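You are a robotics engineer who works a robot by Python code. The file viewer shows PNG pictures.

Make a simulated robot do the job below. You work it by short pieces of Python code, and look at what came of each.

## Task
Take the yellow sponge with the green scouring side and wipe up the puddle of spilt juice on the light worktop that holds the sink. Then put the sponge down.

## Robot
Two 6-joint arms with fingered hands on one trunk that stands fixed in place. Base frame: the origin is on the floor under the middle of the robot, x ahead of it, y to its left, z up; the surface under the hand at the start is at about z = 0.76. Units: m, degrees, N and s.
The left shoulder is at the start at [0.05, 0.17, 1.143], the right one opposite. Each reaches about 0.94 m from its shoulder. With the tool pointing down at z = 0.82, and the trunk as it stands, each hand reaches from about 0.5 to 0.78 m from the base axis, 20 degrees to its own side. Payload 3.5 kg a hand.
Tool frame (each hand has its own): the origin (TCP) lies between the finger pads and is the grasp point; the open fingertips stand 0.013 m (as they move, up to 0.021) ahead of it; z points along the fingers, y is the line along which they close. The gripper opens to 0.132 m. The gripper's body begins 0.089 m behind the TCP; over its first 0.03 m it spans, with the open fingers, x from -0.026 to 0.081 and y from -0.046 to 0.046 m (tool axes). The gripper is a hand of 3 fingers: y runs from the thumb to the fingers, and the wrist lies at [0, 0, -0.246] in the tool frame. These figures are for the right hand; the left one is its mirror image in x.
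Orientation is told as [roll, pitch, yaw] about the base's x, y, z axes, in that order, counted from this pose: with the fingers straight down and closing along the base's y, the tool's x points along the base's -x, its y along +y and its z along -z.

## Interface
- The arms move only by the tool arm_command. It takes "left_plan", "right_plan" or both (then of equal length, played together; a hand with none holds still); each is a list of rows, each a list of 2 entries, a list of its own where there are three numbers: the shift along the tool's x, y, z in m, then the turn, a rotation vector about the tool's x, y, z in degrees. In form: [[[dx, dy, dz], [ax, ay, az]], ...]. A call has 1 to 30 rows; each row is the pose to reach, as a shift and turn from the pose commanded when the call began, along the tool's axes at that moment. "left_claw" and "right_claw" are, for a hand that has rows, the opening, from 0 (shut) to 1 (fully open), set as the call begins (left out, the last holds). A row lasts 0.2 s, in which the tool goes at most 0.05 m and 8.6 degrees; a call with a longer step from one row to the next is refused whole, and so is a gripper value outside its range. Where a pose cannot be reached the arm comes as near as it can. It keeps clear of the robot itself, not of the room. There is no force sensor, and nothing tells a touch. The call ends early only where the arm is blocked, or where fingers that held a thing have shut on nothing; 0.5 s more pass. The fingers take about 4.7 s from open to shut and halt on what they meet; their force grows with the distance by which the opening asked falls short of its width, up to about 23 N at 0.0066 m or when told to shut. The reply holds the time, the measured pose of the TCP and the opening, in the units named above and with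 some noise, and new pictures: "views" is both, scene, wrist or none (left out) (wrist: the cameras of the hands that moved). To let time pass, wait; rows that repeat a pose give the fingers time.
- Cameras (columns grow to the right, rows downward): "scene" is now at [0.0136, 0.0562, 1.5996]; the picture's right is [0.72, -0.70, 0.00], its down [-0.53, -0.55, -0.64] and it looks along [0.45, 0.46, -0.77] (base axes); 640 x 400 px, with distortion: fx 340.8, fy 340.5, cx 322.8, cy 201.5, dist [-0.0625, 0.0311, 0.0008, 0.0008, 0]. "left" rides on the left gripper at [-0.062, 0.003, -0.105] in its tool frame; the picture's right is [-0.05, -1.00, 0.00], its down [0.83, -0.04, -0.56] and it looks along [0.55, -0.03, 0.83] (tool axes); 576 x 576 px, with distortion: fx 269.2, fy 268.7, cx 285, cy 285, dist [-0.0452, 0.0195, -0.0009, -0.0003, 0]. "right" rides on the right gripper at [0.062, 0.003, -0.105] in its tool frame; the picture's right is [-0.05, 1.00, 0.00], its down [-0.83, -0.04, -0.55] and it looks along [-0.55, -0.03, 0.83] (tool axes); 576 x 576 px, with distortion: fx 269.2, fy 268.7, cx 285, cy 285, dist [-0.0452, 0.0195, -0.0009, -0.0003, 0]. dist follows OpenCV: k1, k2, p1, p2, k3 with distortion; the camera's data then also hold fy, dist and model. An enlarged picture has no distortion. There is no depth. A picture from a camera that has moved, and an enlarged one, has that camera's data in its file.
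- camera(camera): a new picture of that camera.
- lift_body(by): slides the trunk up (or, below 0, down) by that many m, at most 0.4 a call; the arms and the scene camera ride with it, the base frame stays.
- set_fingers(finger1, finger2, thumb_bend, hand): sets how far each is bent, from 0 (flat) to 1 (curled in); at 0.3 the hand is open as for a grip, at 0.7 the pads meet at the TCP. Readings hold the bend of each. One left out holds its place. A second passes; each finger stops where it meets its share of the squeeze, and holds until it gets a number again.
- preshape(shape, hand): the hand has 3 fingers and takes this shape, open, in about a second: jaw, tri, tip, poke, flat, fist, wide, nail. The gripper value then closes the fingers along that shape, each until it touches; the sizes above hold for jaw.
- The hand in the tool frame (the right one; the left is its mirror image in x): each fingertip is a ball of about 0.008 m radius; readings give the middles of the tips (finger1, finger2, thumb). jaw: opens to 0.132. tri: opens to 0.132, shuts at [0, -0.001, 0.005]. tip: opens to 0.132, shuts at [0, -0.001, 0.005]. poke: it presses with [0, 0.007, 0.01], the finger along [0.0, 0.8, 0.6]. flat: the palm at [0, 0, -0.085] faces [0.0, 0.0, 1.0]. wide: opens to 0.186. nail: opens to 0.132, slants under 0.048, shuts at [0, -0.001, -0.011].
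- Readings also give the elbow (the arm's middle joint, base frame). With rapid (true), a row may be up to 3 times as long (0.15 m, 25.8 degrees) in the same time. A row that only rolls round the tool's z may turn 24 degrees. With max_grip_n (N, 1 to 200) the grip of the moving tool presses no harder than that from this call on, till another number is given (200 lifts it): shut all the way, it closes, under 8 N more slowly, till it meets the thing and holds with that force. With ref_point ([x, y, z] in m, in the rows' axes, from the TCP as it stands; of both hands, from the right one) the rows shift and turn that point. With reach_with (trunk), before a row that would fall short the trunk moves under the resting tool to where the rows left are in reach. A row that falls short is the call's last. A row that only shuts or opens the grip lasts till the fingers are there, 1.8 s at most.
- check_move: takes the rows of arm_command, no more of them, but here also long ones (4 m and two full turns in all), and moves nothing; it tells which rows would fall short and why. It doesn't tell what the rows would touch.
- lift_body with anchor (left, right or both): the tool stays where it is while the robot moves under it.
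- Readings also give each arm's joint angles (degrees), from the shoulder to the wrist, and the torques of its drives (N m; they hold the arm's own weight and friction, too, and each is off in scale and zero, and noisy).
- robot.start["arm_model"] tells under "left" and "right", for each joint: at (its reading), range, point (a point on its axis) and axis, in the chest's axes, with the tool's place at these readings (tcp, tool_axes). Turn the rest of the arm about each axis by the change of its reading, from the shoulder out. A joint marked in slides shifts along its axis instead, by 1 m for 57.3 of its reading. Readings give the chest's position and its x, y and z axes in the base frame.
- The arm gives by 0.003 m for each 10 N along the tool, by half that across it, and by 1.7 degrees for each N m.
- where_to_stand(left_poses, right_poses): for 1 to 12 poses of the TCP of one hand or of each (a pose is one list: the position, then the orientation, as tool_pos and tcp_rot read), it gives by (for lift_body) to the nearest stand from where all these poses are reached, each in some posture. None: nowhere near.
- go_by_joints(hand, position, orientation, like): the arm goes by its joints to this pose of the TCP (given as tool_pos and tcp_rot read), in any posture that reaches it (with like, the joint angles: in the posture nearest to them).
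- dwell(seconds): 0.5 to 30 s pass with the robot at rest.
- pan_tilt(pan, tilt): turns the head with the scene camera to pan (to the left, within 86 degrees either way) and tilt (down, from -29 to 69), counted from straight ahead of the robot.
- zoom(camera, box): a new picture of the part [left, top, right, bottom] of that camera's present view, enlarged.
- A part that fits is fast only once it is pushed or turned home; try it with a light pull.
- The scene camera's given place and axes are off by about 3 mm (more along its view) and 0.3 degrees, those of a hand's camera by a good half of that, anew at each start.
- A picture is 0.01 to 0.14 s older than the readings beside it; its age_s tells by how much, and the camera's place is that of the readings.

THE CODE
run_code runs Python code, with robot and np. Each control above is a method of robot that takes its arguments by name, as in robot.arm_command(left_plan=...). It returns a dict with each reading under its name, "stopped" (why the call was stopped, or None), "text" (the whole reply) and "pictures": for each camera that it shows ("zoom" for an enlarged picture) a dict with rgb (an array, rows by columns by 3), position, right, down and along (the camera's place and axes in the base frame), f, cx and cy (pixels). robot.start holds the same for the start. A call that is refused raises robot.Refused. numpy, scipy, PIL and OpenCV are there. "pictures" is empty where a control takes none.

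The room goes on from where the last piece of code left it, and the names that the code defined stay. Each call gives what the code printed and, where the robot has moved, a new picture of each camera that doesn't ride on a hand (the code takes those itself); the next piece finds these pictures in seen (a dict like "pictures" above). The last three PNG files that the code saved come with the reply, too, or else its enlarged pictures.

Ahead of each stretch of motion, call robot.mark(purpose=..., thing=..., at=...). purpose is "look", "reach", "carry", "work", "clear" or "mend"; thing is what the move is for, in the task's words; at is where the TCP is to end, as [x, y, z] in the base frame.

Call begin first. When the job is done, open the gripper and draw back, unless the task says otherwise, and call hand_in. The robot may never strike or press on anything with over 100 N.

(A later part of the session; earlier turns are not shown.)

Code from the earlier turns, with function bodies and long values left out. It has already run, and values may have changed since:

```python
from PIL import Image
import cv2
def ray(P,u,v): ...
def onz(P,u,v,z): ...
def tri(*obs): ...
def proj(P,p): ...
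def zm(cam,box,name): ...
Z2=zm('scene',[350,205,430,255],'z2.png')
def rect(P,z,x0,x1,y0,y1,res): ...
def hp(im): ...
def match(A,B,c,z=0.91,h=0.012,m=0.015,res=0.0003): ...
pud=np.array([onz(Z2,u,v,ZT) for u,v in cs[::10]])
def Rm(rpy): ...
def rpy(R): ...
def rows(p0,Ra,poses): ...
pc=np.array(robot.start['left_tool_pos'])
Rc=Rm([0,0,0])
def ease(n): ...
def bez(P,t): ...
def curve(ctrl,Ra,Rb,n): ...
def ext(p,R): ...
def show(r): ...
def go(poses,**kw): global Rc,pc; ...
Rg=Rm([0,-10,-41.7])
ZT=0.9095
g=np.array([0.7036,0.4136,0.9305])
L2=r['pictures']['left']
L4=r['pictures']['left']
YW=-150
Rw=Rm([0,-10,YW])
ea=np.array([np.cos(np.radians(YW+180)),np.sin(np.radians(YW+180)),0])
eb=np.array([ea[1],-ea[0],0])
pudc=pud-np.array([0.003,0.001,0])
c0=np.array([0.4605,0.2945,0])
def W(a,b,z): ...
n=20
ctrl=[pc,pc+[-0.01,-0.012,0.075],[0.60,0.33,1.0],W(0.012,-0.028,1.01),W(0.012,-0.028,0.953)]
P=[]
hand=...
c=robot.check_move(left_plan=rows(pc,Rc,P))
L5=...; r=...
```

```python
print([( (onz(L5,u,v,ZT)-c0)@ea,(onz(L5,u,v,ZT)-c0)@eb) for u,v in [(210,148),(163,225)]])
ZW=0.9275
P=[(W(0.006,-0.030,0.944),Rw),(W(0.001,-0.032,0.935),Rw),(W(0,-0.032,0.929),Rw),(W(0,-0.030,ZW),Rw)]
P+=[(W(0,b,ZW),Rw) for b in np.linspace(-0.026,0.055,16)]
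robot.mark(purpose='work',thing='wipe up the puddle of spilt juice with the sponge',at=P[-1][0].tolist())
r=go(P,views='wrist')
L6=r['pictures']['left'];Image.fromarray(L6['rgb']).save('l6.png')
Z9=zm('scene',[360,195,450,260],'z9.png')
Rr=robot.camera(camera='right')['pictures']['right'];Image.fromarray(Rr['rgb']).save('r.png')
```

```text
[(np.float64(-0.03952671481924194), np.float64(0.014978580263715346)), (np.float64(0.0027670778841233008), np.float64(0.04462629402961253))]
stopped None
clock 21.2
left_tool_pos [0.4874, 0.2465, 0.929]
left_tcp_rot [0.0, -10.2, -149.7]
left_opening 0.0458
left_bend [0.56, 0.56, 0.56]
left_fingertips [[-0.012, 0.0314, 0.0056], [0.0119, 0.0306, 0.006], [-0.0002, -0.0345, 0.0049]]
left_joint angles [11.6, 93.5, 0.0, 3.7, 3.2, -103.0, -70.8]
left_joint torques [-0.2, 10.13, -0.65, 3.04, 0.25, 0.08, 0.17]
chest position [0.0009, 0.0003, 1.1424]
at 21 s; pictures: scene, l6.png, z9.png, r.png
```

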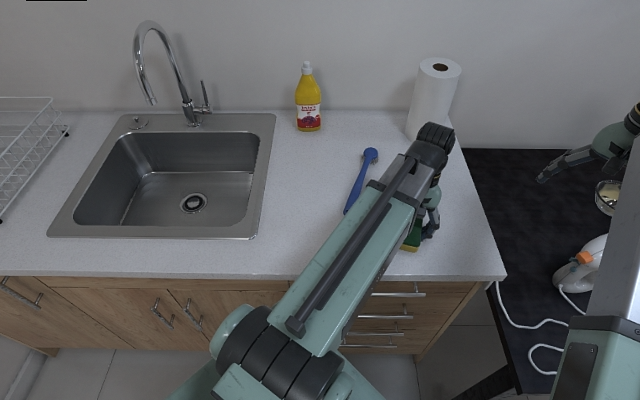

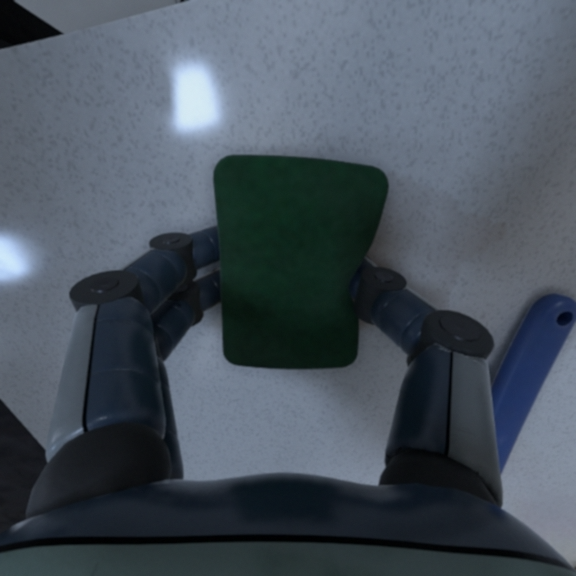

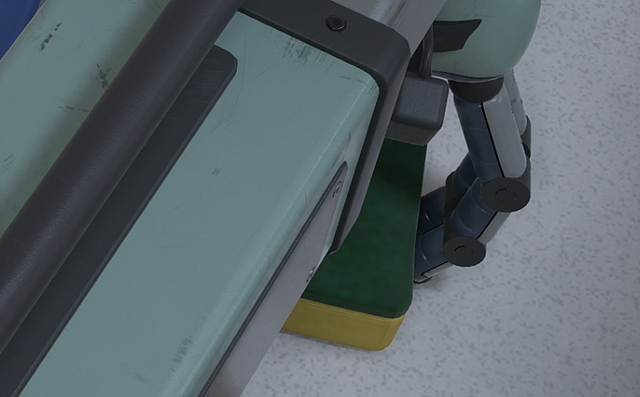

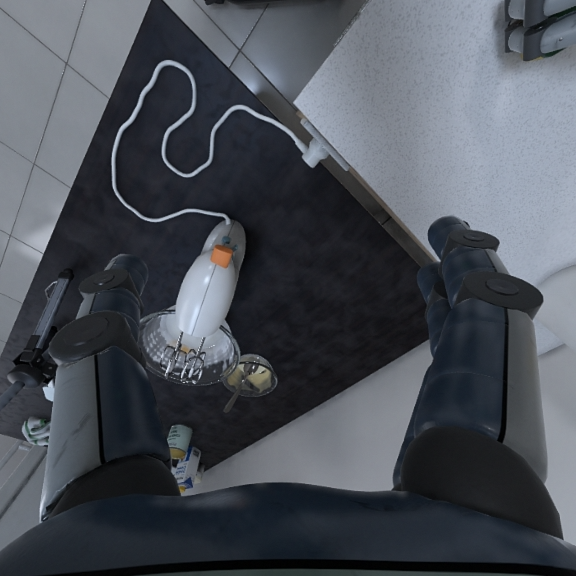

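```python
Za=zm('left',[340,130,560,390],'za.png')
im=L6['rgb'].copy()
for p in pudc:
    u,v=proj(L6,p);cv2.circle(im,(int(u),int(v)),1,(255,0,0),-1)
Image.fromarray(im).save('ov.png')
x=Za['rgb'].astype(float);d=(x[...,0]-x[...,2])/(x.sum(-1)+1)
Image.fromarray(np.clip(128+(cv2.GaussianBlur(d,(0,0),2)-np.median(d))*3000,0,255).astype(np.uint8)).save('d.png')
```

```text
at 21 s; pictures: za.png, ov.png, d.png
```

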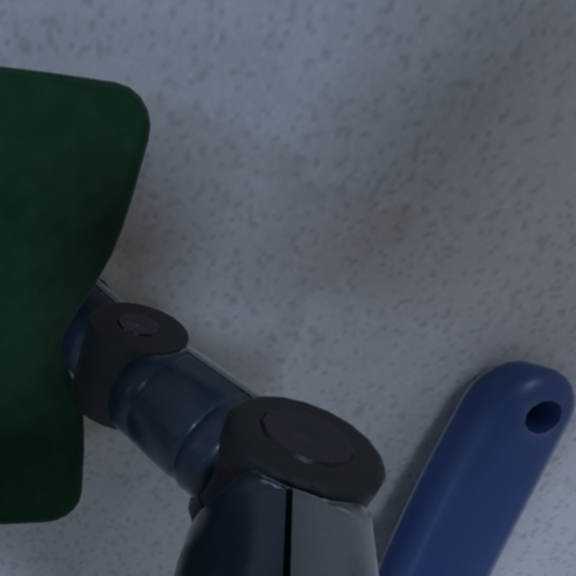

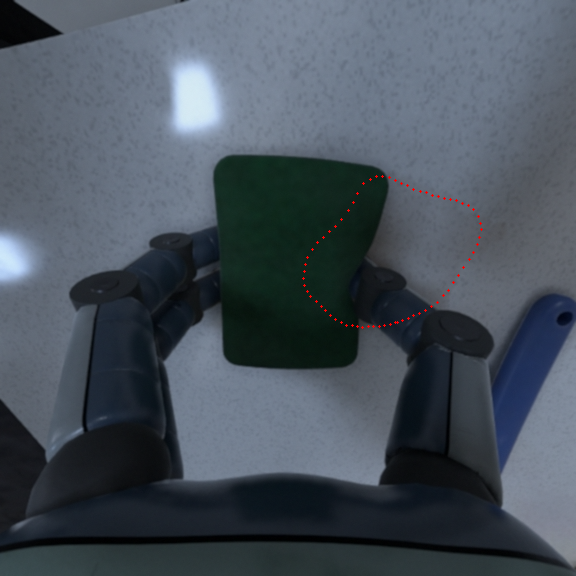

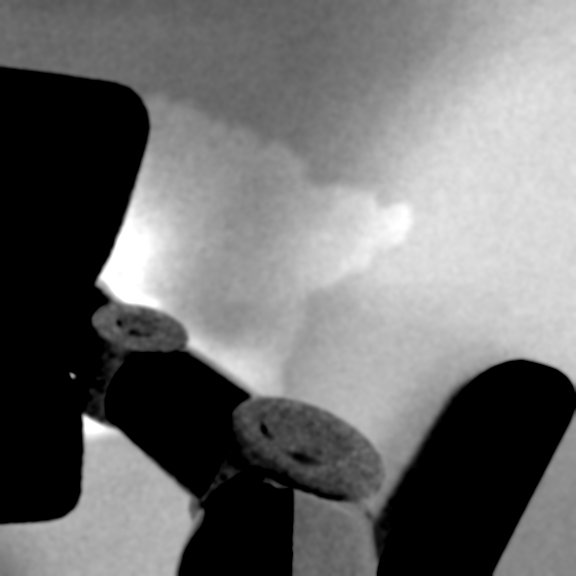

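```python
print([np.round([(onz(Za,u,v,ZT)-c0)@ea,(onz(Za,u,v,ZT)-c0)@eb],3) for u,v in [(410,220),(160,95),(290,150),(285,380)]])
from scipy.interpolate import CubicSpline
def spl(pts,step):
    pts=np.array(pts,float);d=np.r_[0,np.cumsum(np.linalg.norm(np.diff(pts,axis=0),axis=1))]
    cs=CubicSpline(d,pts,bc_type='natural');n=int(np.ceil(d[-1]/step))
    return cs(np.linspace(0,d[-1],n+1)[1:])
q=spl([(0,0.055),(0.011,0.052),(0.016,0.038),(0.016,0.01),(0.015,-0.02),(0.009,-0.032),(-0.002,-0.036),(-0.012,-0.032),(-0.016,-0.02),(-0.015,0.01),(-0.012,0.04),(-0.002,0.07)],0.0082)
print(len(q),q.min(0),q.max(0))
P=[(W(a,b,ZW-0.0005),Rw) for a,b in q]
robot.mark(purpose='work',thing='wipe up the rest of the spilt juice with the sponge',at=P[-1][0].tolist())
r=go(P,views='wrist')
L7=r['pictures']['left'];Image.fromarray(L7['rgb']).save('l7.png')
Za=zm('left',[340,110,576,390],'za.png')
def enh(P,name,g=3000):
    x=P['rgb'].astype(float);d=(x[...,0]-x[...,2])/(x.sum(-1)+1)
    Image.fromarray(np.clip(128+(cv2.GaussianBlur(d,(0,0),2)-np.median(d))*g,0,255).astype(np.uint8)).save(name)
enh(Za,'d.png')
```

```text
[array([-0.02 , -0.057]), array([-0.044,  0.008]), array([-0.034, -0.024]), array([ 0.023, -0.041])]
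28 [-0.01629417 -0.0356585 ] [0.01635133 0.07      ]
stopped None
clock 27.2
left_tool_pos [0.4932, 0.2335, 0.9291]
left_tcp_rot [0.0, -10.0, -150.2]
left_opening 0.0466
left_bend [0.56, 0.56, 0.55]
left_fingertips [[-0.012, 0.0314, 0.0056], [0.0119, 0.0306, 0.006], [-0.0002, -0.0345, 0.0049]]
left_joint angles [9.9, 93.4, 0.0, 3.9, 3.5, -102.8, -69.6]
left_joint torques [-0.25, 10.61, -0.48, 3.47, 0.21, 0.3, 0.12]
chest position [0.0009, 0.0003, 1.1424]
at 27 s; pictures: scene, l7.png, za.png, d.png
```

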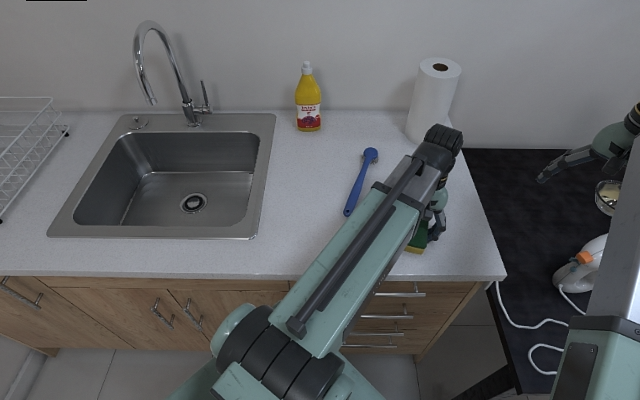

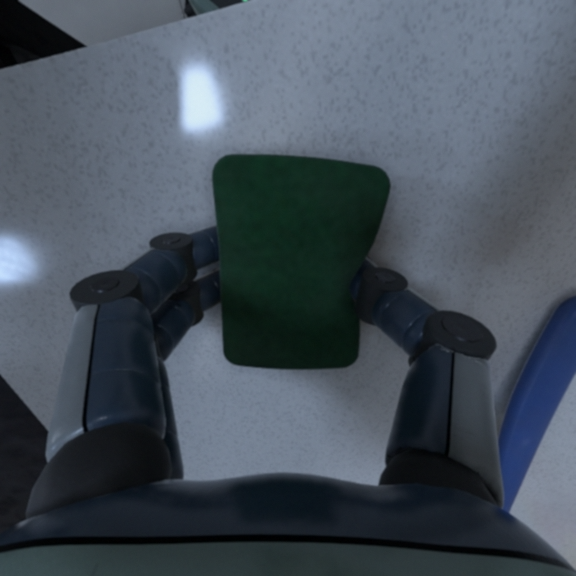

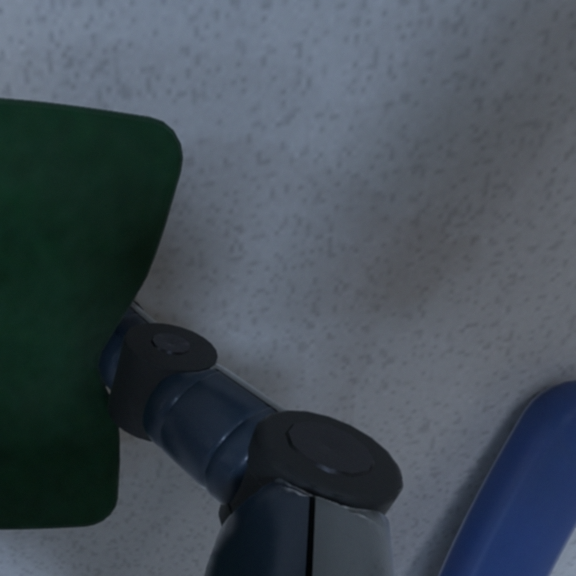

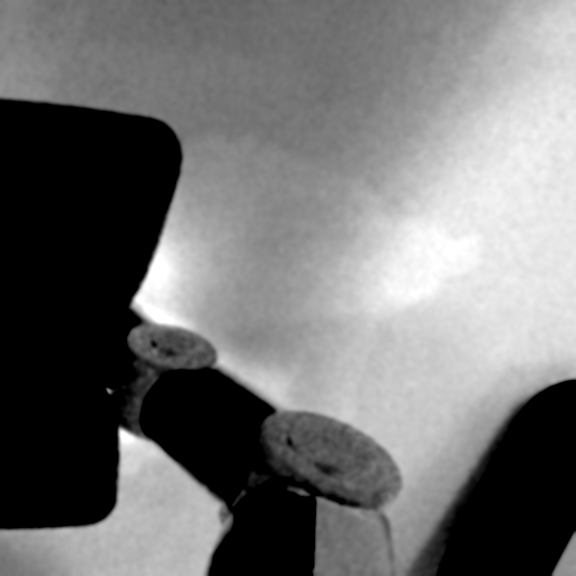

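```python
def rectab(P,res=0.0004):
    A_,B_=np.meshgrid(np.arange(-0.08,0.06,res),np.arange(0.06,-0.08,-res),indexing='ij')
    pts=c0+A_[...,None]*ea+B_[...,None]*eb+[0,0,ZT]
    q=pts.reshape(-1,3)-P['position'];c=np.c_[q@P['right'],q@P['down'],q@P['along']]
    K=np.array([[P['f'],0,P['cx']],[0,P.get('fy',P['f']),P['cy']],[0,0,1.]])
    uv=cv2.projectPoints(c,np.zeros(3),np.zeros(3),K,np.array(P.get('dist',np.zeros(5)),float))[0].reshape(*A_.shape,2).astype(np.float32)
    return cv2.remap(P['rgb'].astype(np.float32),uv[...,0],uv[...,1],cv2.INTER_LINEAR)
av=dict(L7);av['rgb']=np.mean([robot.camera(camera='left')['pictures']['left']['rgb'].astype(float) for _ in range(6)],0)
out=[];out2=[]
for Pp in (Z2,L6,av):
    x=rectab(Pp);d=cv2.GaussianBlur((x[...,0]-x[...,2])/(x.sum(-1)+1),(0,0),2)
    print(np.round(d[60:200:10,175],4))
    out.append(np.clip(128+(d+0.065)*4000,0,255));out2.append(np.clip(x*1.6,0,255))
Image.fromarray(np.vstack([np.repeat(np.hstack(out)[...,None],3,-1),np.hstack(out2)]).astype(np.uint8)).save('cmp.png')
```

```text
[-0.0308 -0.0308 -0.0305 -0.0297 -0.0307 -0.0298 -0.0062  0.1016  0.1394
  0.1448  0.1504  0.152   0.1542  0.1539]
[-0.0749 -0.0736 -0.0733 -0.0739 -0.0752 -0.0647 -0.0643 -0.0604 -0.0578
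 -0.0576 -0.0553 -0.0545 -0.0541 -0.0563]
[-0.0738 -0.0731 -0.0723 -0.0719 -0.0686 -0.0668 -0.0665 -0.0665 -0.0656
 -0.0648 -0.0644 -0.0629 -0.0636 -0.0635]
at 27 s; pictures: cmp.png
```

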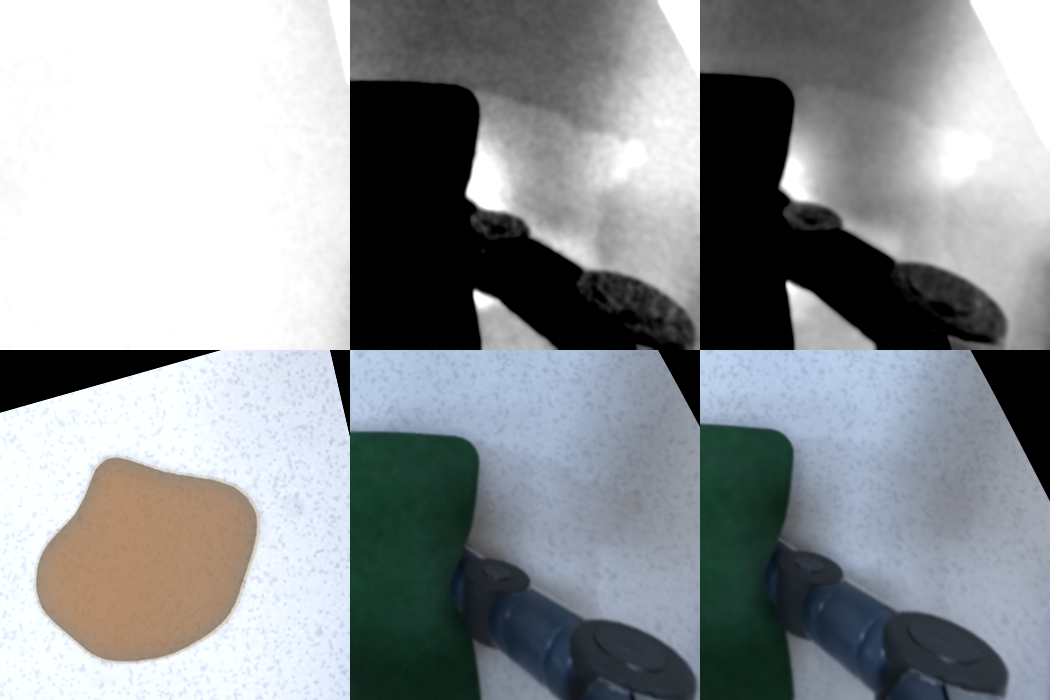

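```python
P=[(W(-0.002-0.004*t,0.07-0.106*t,ZW-0.001),Rw) for t in ease(16)]
robot.mark(purpose='work',thing='wipe up the last trace of the spilt juice with the sponge',at=P[-1][0].tolist())
r=go(P,views='wrist')
L8=r['pictures']['left'];Image.fromarray(L8['rgb']).save('l8.png')
Zb=zm('scene',[365,205,445,265],'zb.png')
enh(Zb,'d.png')
```

```text
stopped None
clock 30.7
left_tool_pos [0.4359, 0.3206, 0.9302]
left_tcp_rot [0.2, -10.0, -150.2]
left_opening 0.0469
left_bend [0.55, 0.56, 0.55]
left_fingertips [[-0.0124, 0.032, 0.006], [0.0123, 0.032, 0.0065], [-0.0002, -0.0345, 0.0049]]
left_joint angles [22.2, 93.7, 0.0, 2.2, 1.6, -103.5, -82.2]
left_joint torques [1.75, 9.88, -0.8, 2.47, -0.61, -0.09, 0.11]
chest position [0.001, 0.0002, 1.1424]
at 31 s; pictures: scene, l8.png, zb.png, d.png
```

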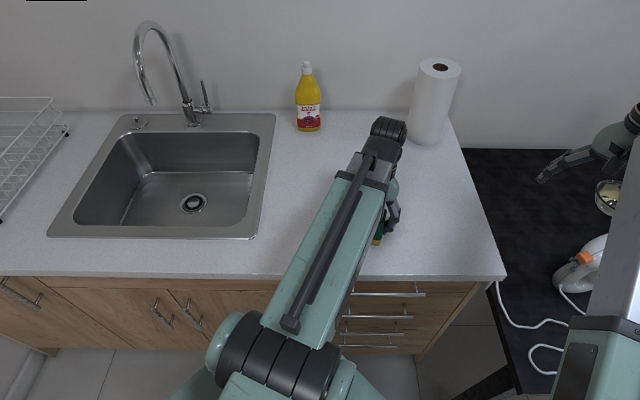

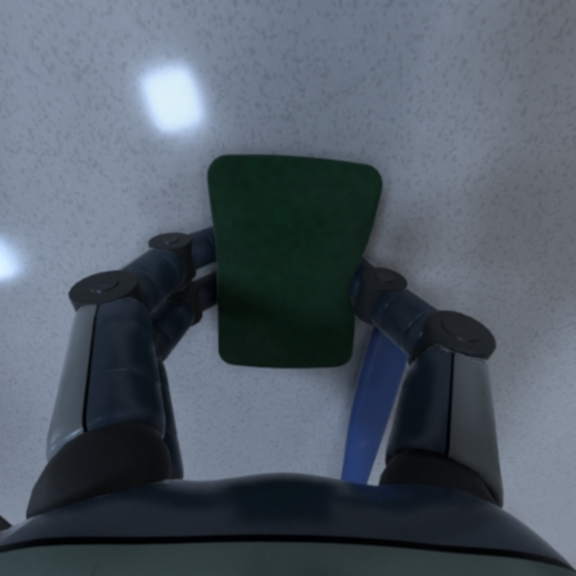

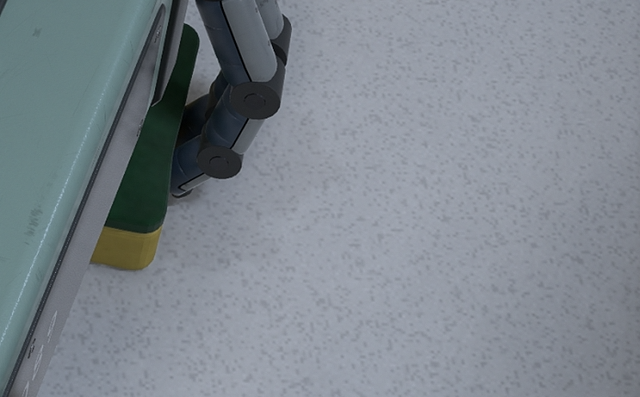

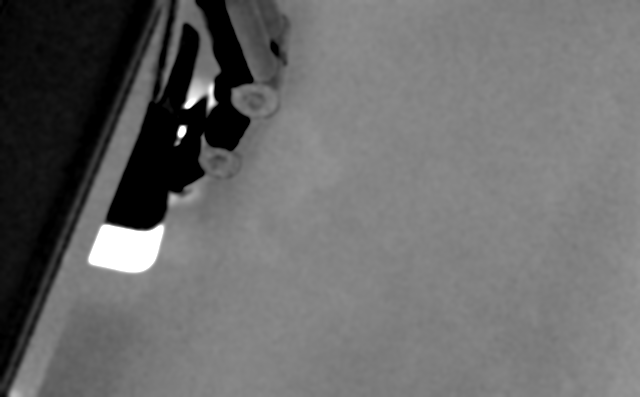

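```python
home=np.array([0.696,0.406,0.9302])
n=22
ctrl=[pc,pc+[0.004,-0.006,0.09],[0.58,0.32,1.0],home+[-0.008,-0.01,0.085],home]
P=[]
for i,t in enumerate(ease(n)):
    s=np.clip((i+1-1)/(n-4),0,1);s=0.5*s+0.5*(0.5-0.5*np.cos(np.pi*s))
    P.append((bez(ctrl,t),Rm([0,-10,YW+(-41.7-YW)*s])))
P.insert(-1,(home+[0,0,0.003],Rg))
print([round(float(np.linalg.norm((p+hand@R.T)[:,:2]-[0.829,0.445],axis=1).min()-0.055),3) for p,R in P[-10:]])
print([round(float(p[2]),3) for p,R in P])
c=robot.check_move(left_plan=rows(pc,Rc,P));print(c['text'])
if 'short' not in c['text']:
    robot.mark(purpose='carry',thing='yellow sponge, put down at its place on the worktop',at=home.tolist())
    r=go(P,views='wrist')
    L9=r['pictures']['left'];Image.fromarray(L9['rgb']).save('l9.png')
    Zb=zm('scene',[355,200,445,265],'zb.png');enh(Zb,'d.png')
```

```text
[0.085, 0.065, 0.049, 0.037, 0.03, 0.026, 0.023, 0.021, 0.02, 0.02]
[0.933, 0.941, 0.951, 0.96, 0.97, 0.978, 0.985, 0.991, 0.996, 0.998, 0.999, 0.998, 0.996, 0.992, 0.986, 0.979, 0.971, 0.962, 0.953, 0.944, 0.937, 0.933, 0.93]
every row is in reach
left fingertips at the last pose, as now bent (base frame): [[0.727, 0.42, 0.928], [0.709, 0.436, 0.924], [0.674, 0.379, 0.927]]
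stopped None
clock 35.6
left_tool_pos [0.6973, 0.4057, 0.9315]
left_tcp_rot [0.1, -10.1, -42.0]
left_opening 0.0469
left_bend [0.55, 0.56, 0.55]
left_fingertips [[-0.0124, 0.032, 0.006], [0.0123, 0.032, 0.0065], [-0.0002, -0.0345, 0.0049]]
left_joint angles [23.2, 92.8, 0.0, 14.3, 9.2, -88.5, 24.9]
left_joint torques [0.13, 15.41, -0.3, 1.9, -0.08, 0.13, 0.08]
chest position [0.0013, 0.0005, 1.1423]
at 36 s; pictures: scene, l9.png, zb.png, d.png
```

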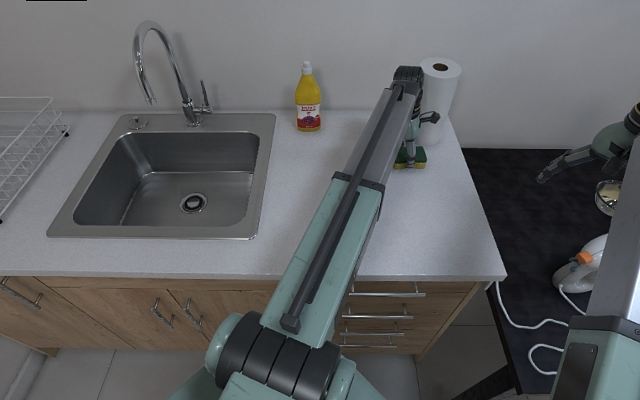

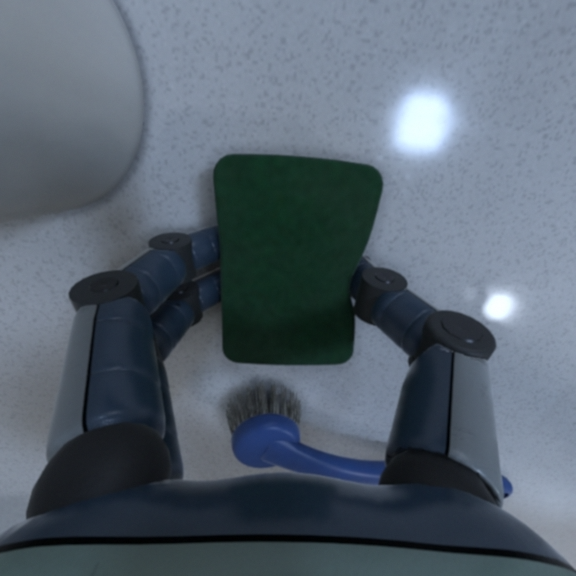

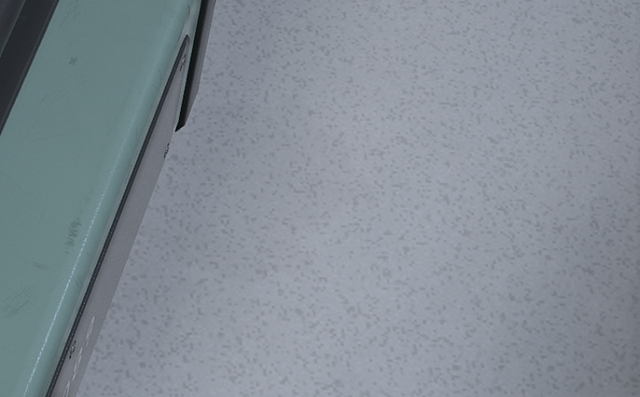

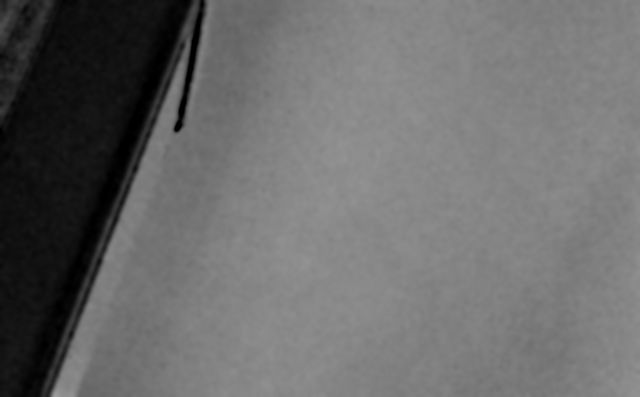

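```python
end=np.array([0.53,0.49,1.08])
robot.mark(purpose='clear',thing='yellow sponge with the green scouring side',at=end.tolist())
r=go([(pc,Rc)],left_claw=0.68)
if r['left_opening']>0.075:
    r=go(curve([pc,pc+[-0.003,-0.002,0.09],[0.64,0.42,1.07],end],Rc,Rc,11),views='wrist')
    La=r['pictures']['left'];Image.fromarray(La['rgb']).save('la.png')
    Zc=zm('scene',[330,120,470,280],'zc.png')
    Zb=zm('scene',[345,200,435,265],'zb.png')
```

```text
stopped None
clock 36.7
left_tool_pos [0.6973, 0.4055, 0.9314]
left_tcp_rot [0.1, -10.1, -42.0]
left_opening 0.0887
left_bend [0.43, 0.43, 0.43]
left_fingertips [[-0.0116, 0.053, 0.0045], [0.0122, 0.0532, 0.0059], [0.0, -0.0533, 0.0033]]
left_joint angles [23.2, 92.8, 0.0, 14.3, 9.2, -88.5, 24.9]
left_joint torques [0.86, 15.81, -0.65, 2.2, -0.05, 0.13, 0.19]
chest position [0.0013, 0.0005, 1.1423]
stopped None
clock 39.4
left_tool_pos [0.5282, 0.4897, 1.0811]
left_tcp_rot [0.2, -10.2, -42.0]
left_opening 0.0888
left_bend [0.43, 0.43, 0.43]
left_fingertips [[-0.0116, 0.053, 0.0045], [0.0122, 0.0532, 0.0059], [0.0, -0.0533, 0.0033]]
left_joint angles [38.0, 107.8, 0.0, 9.9, 10.4, -105.7, 13.1]
left_joint torques [0.75, 13.88, -0.64, 8.48, -0.07, -0.08, 0.09]
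chest position [0.0011, 0.0006, 1.1423]
at 39 s; pictures: scene, la.png, zc.png, zb.png
```

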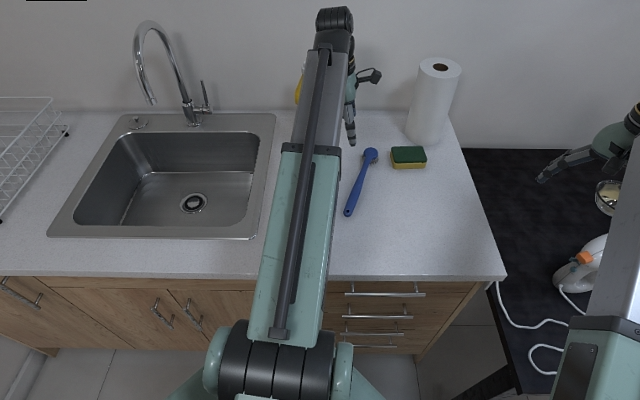

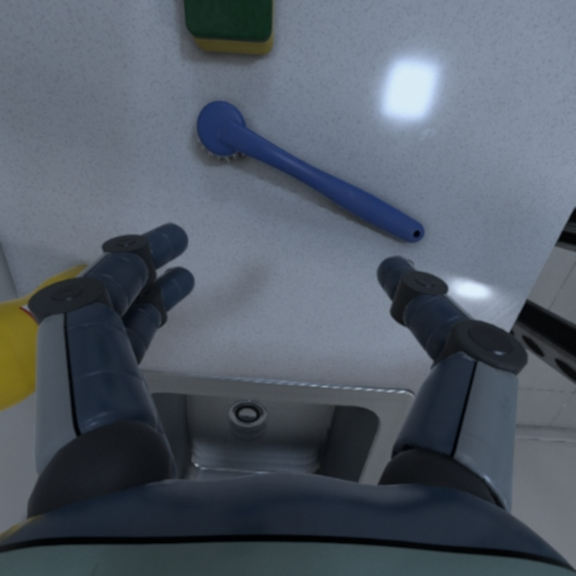

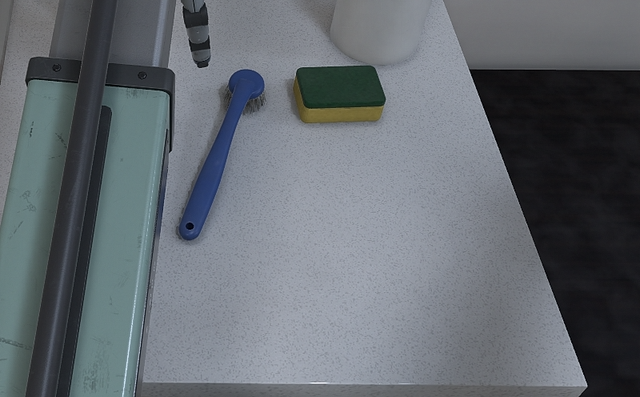

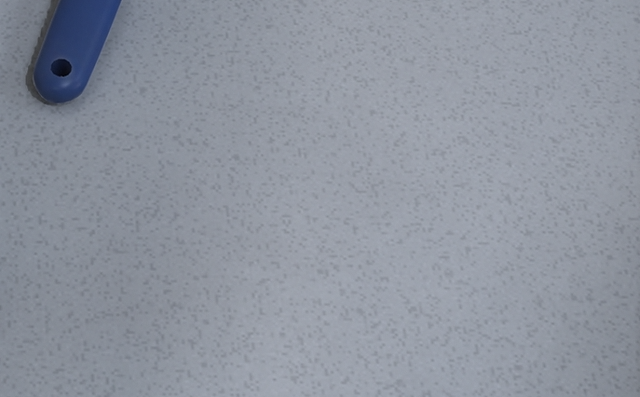

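Request:
hand_in()

```text
Handed in.
```

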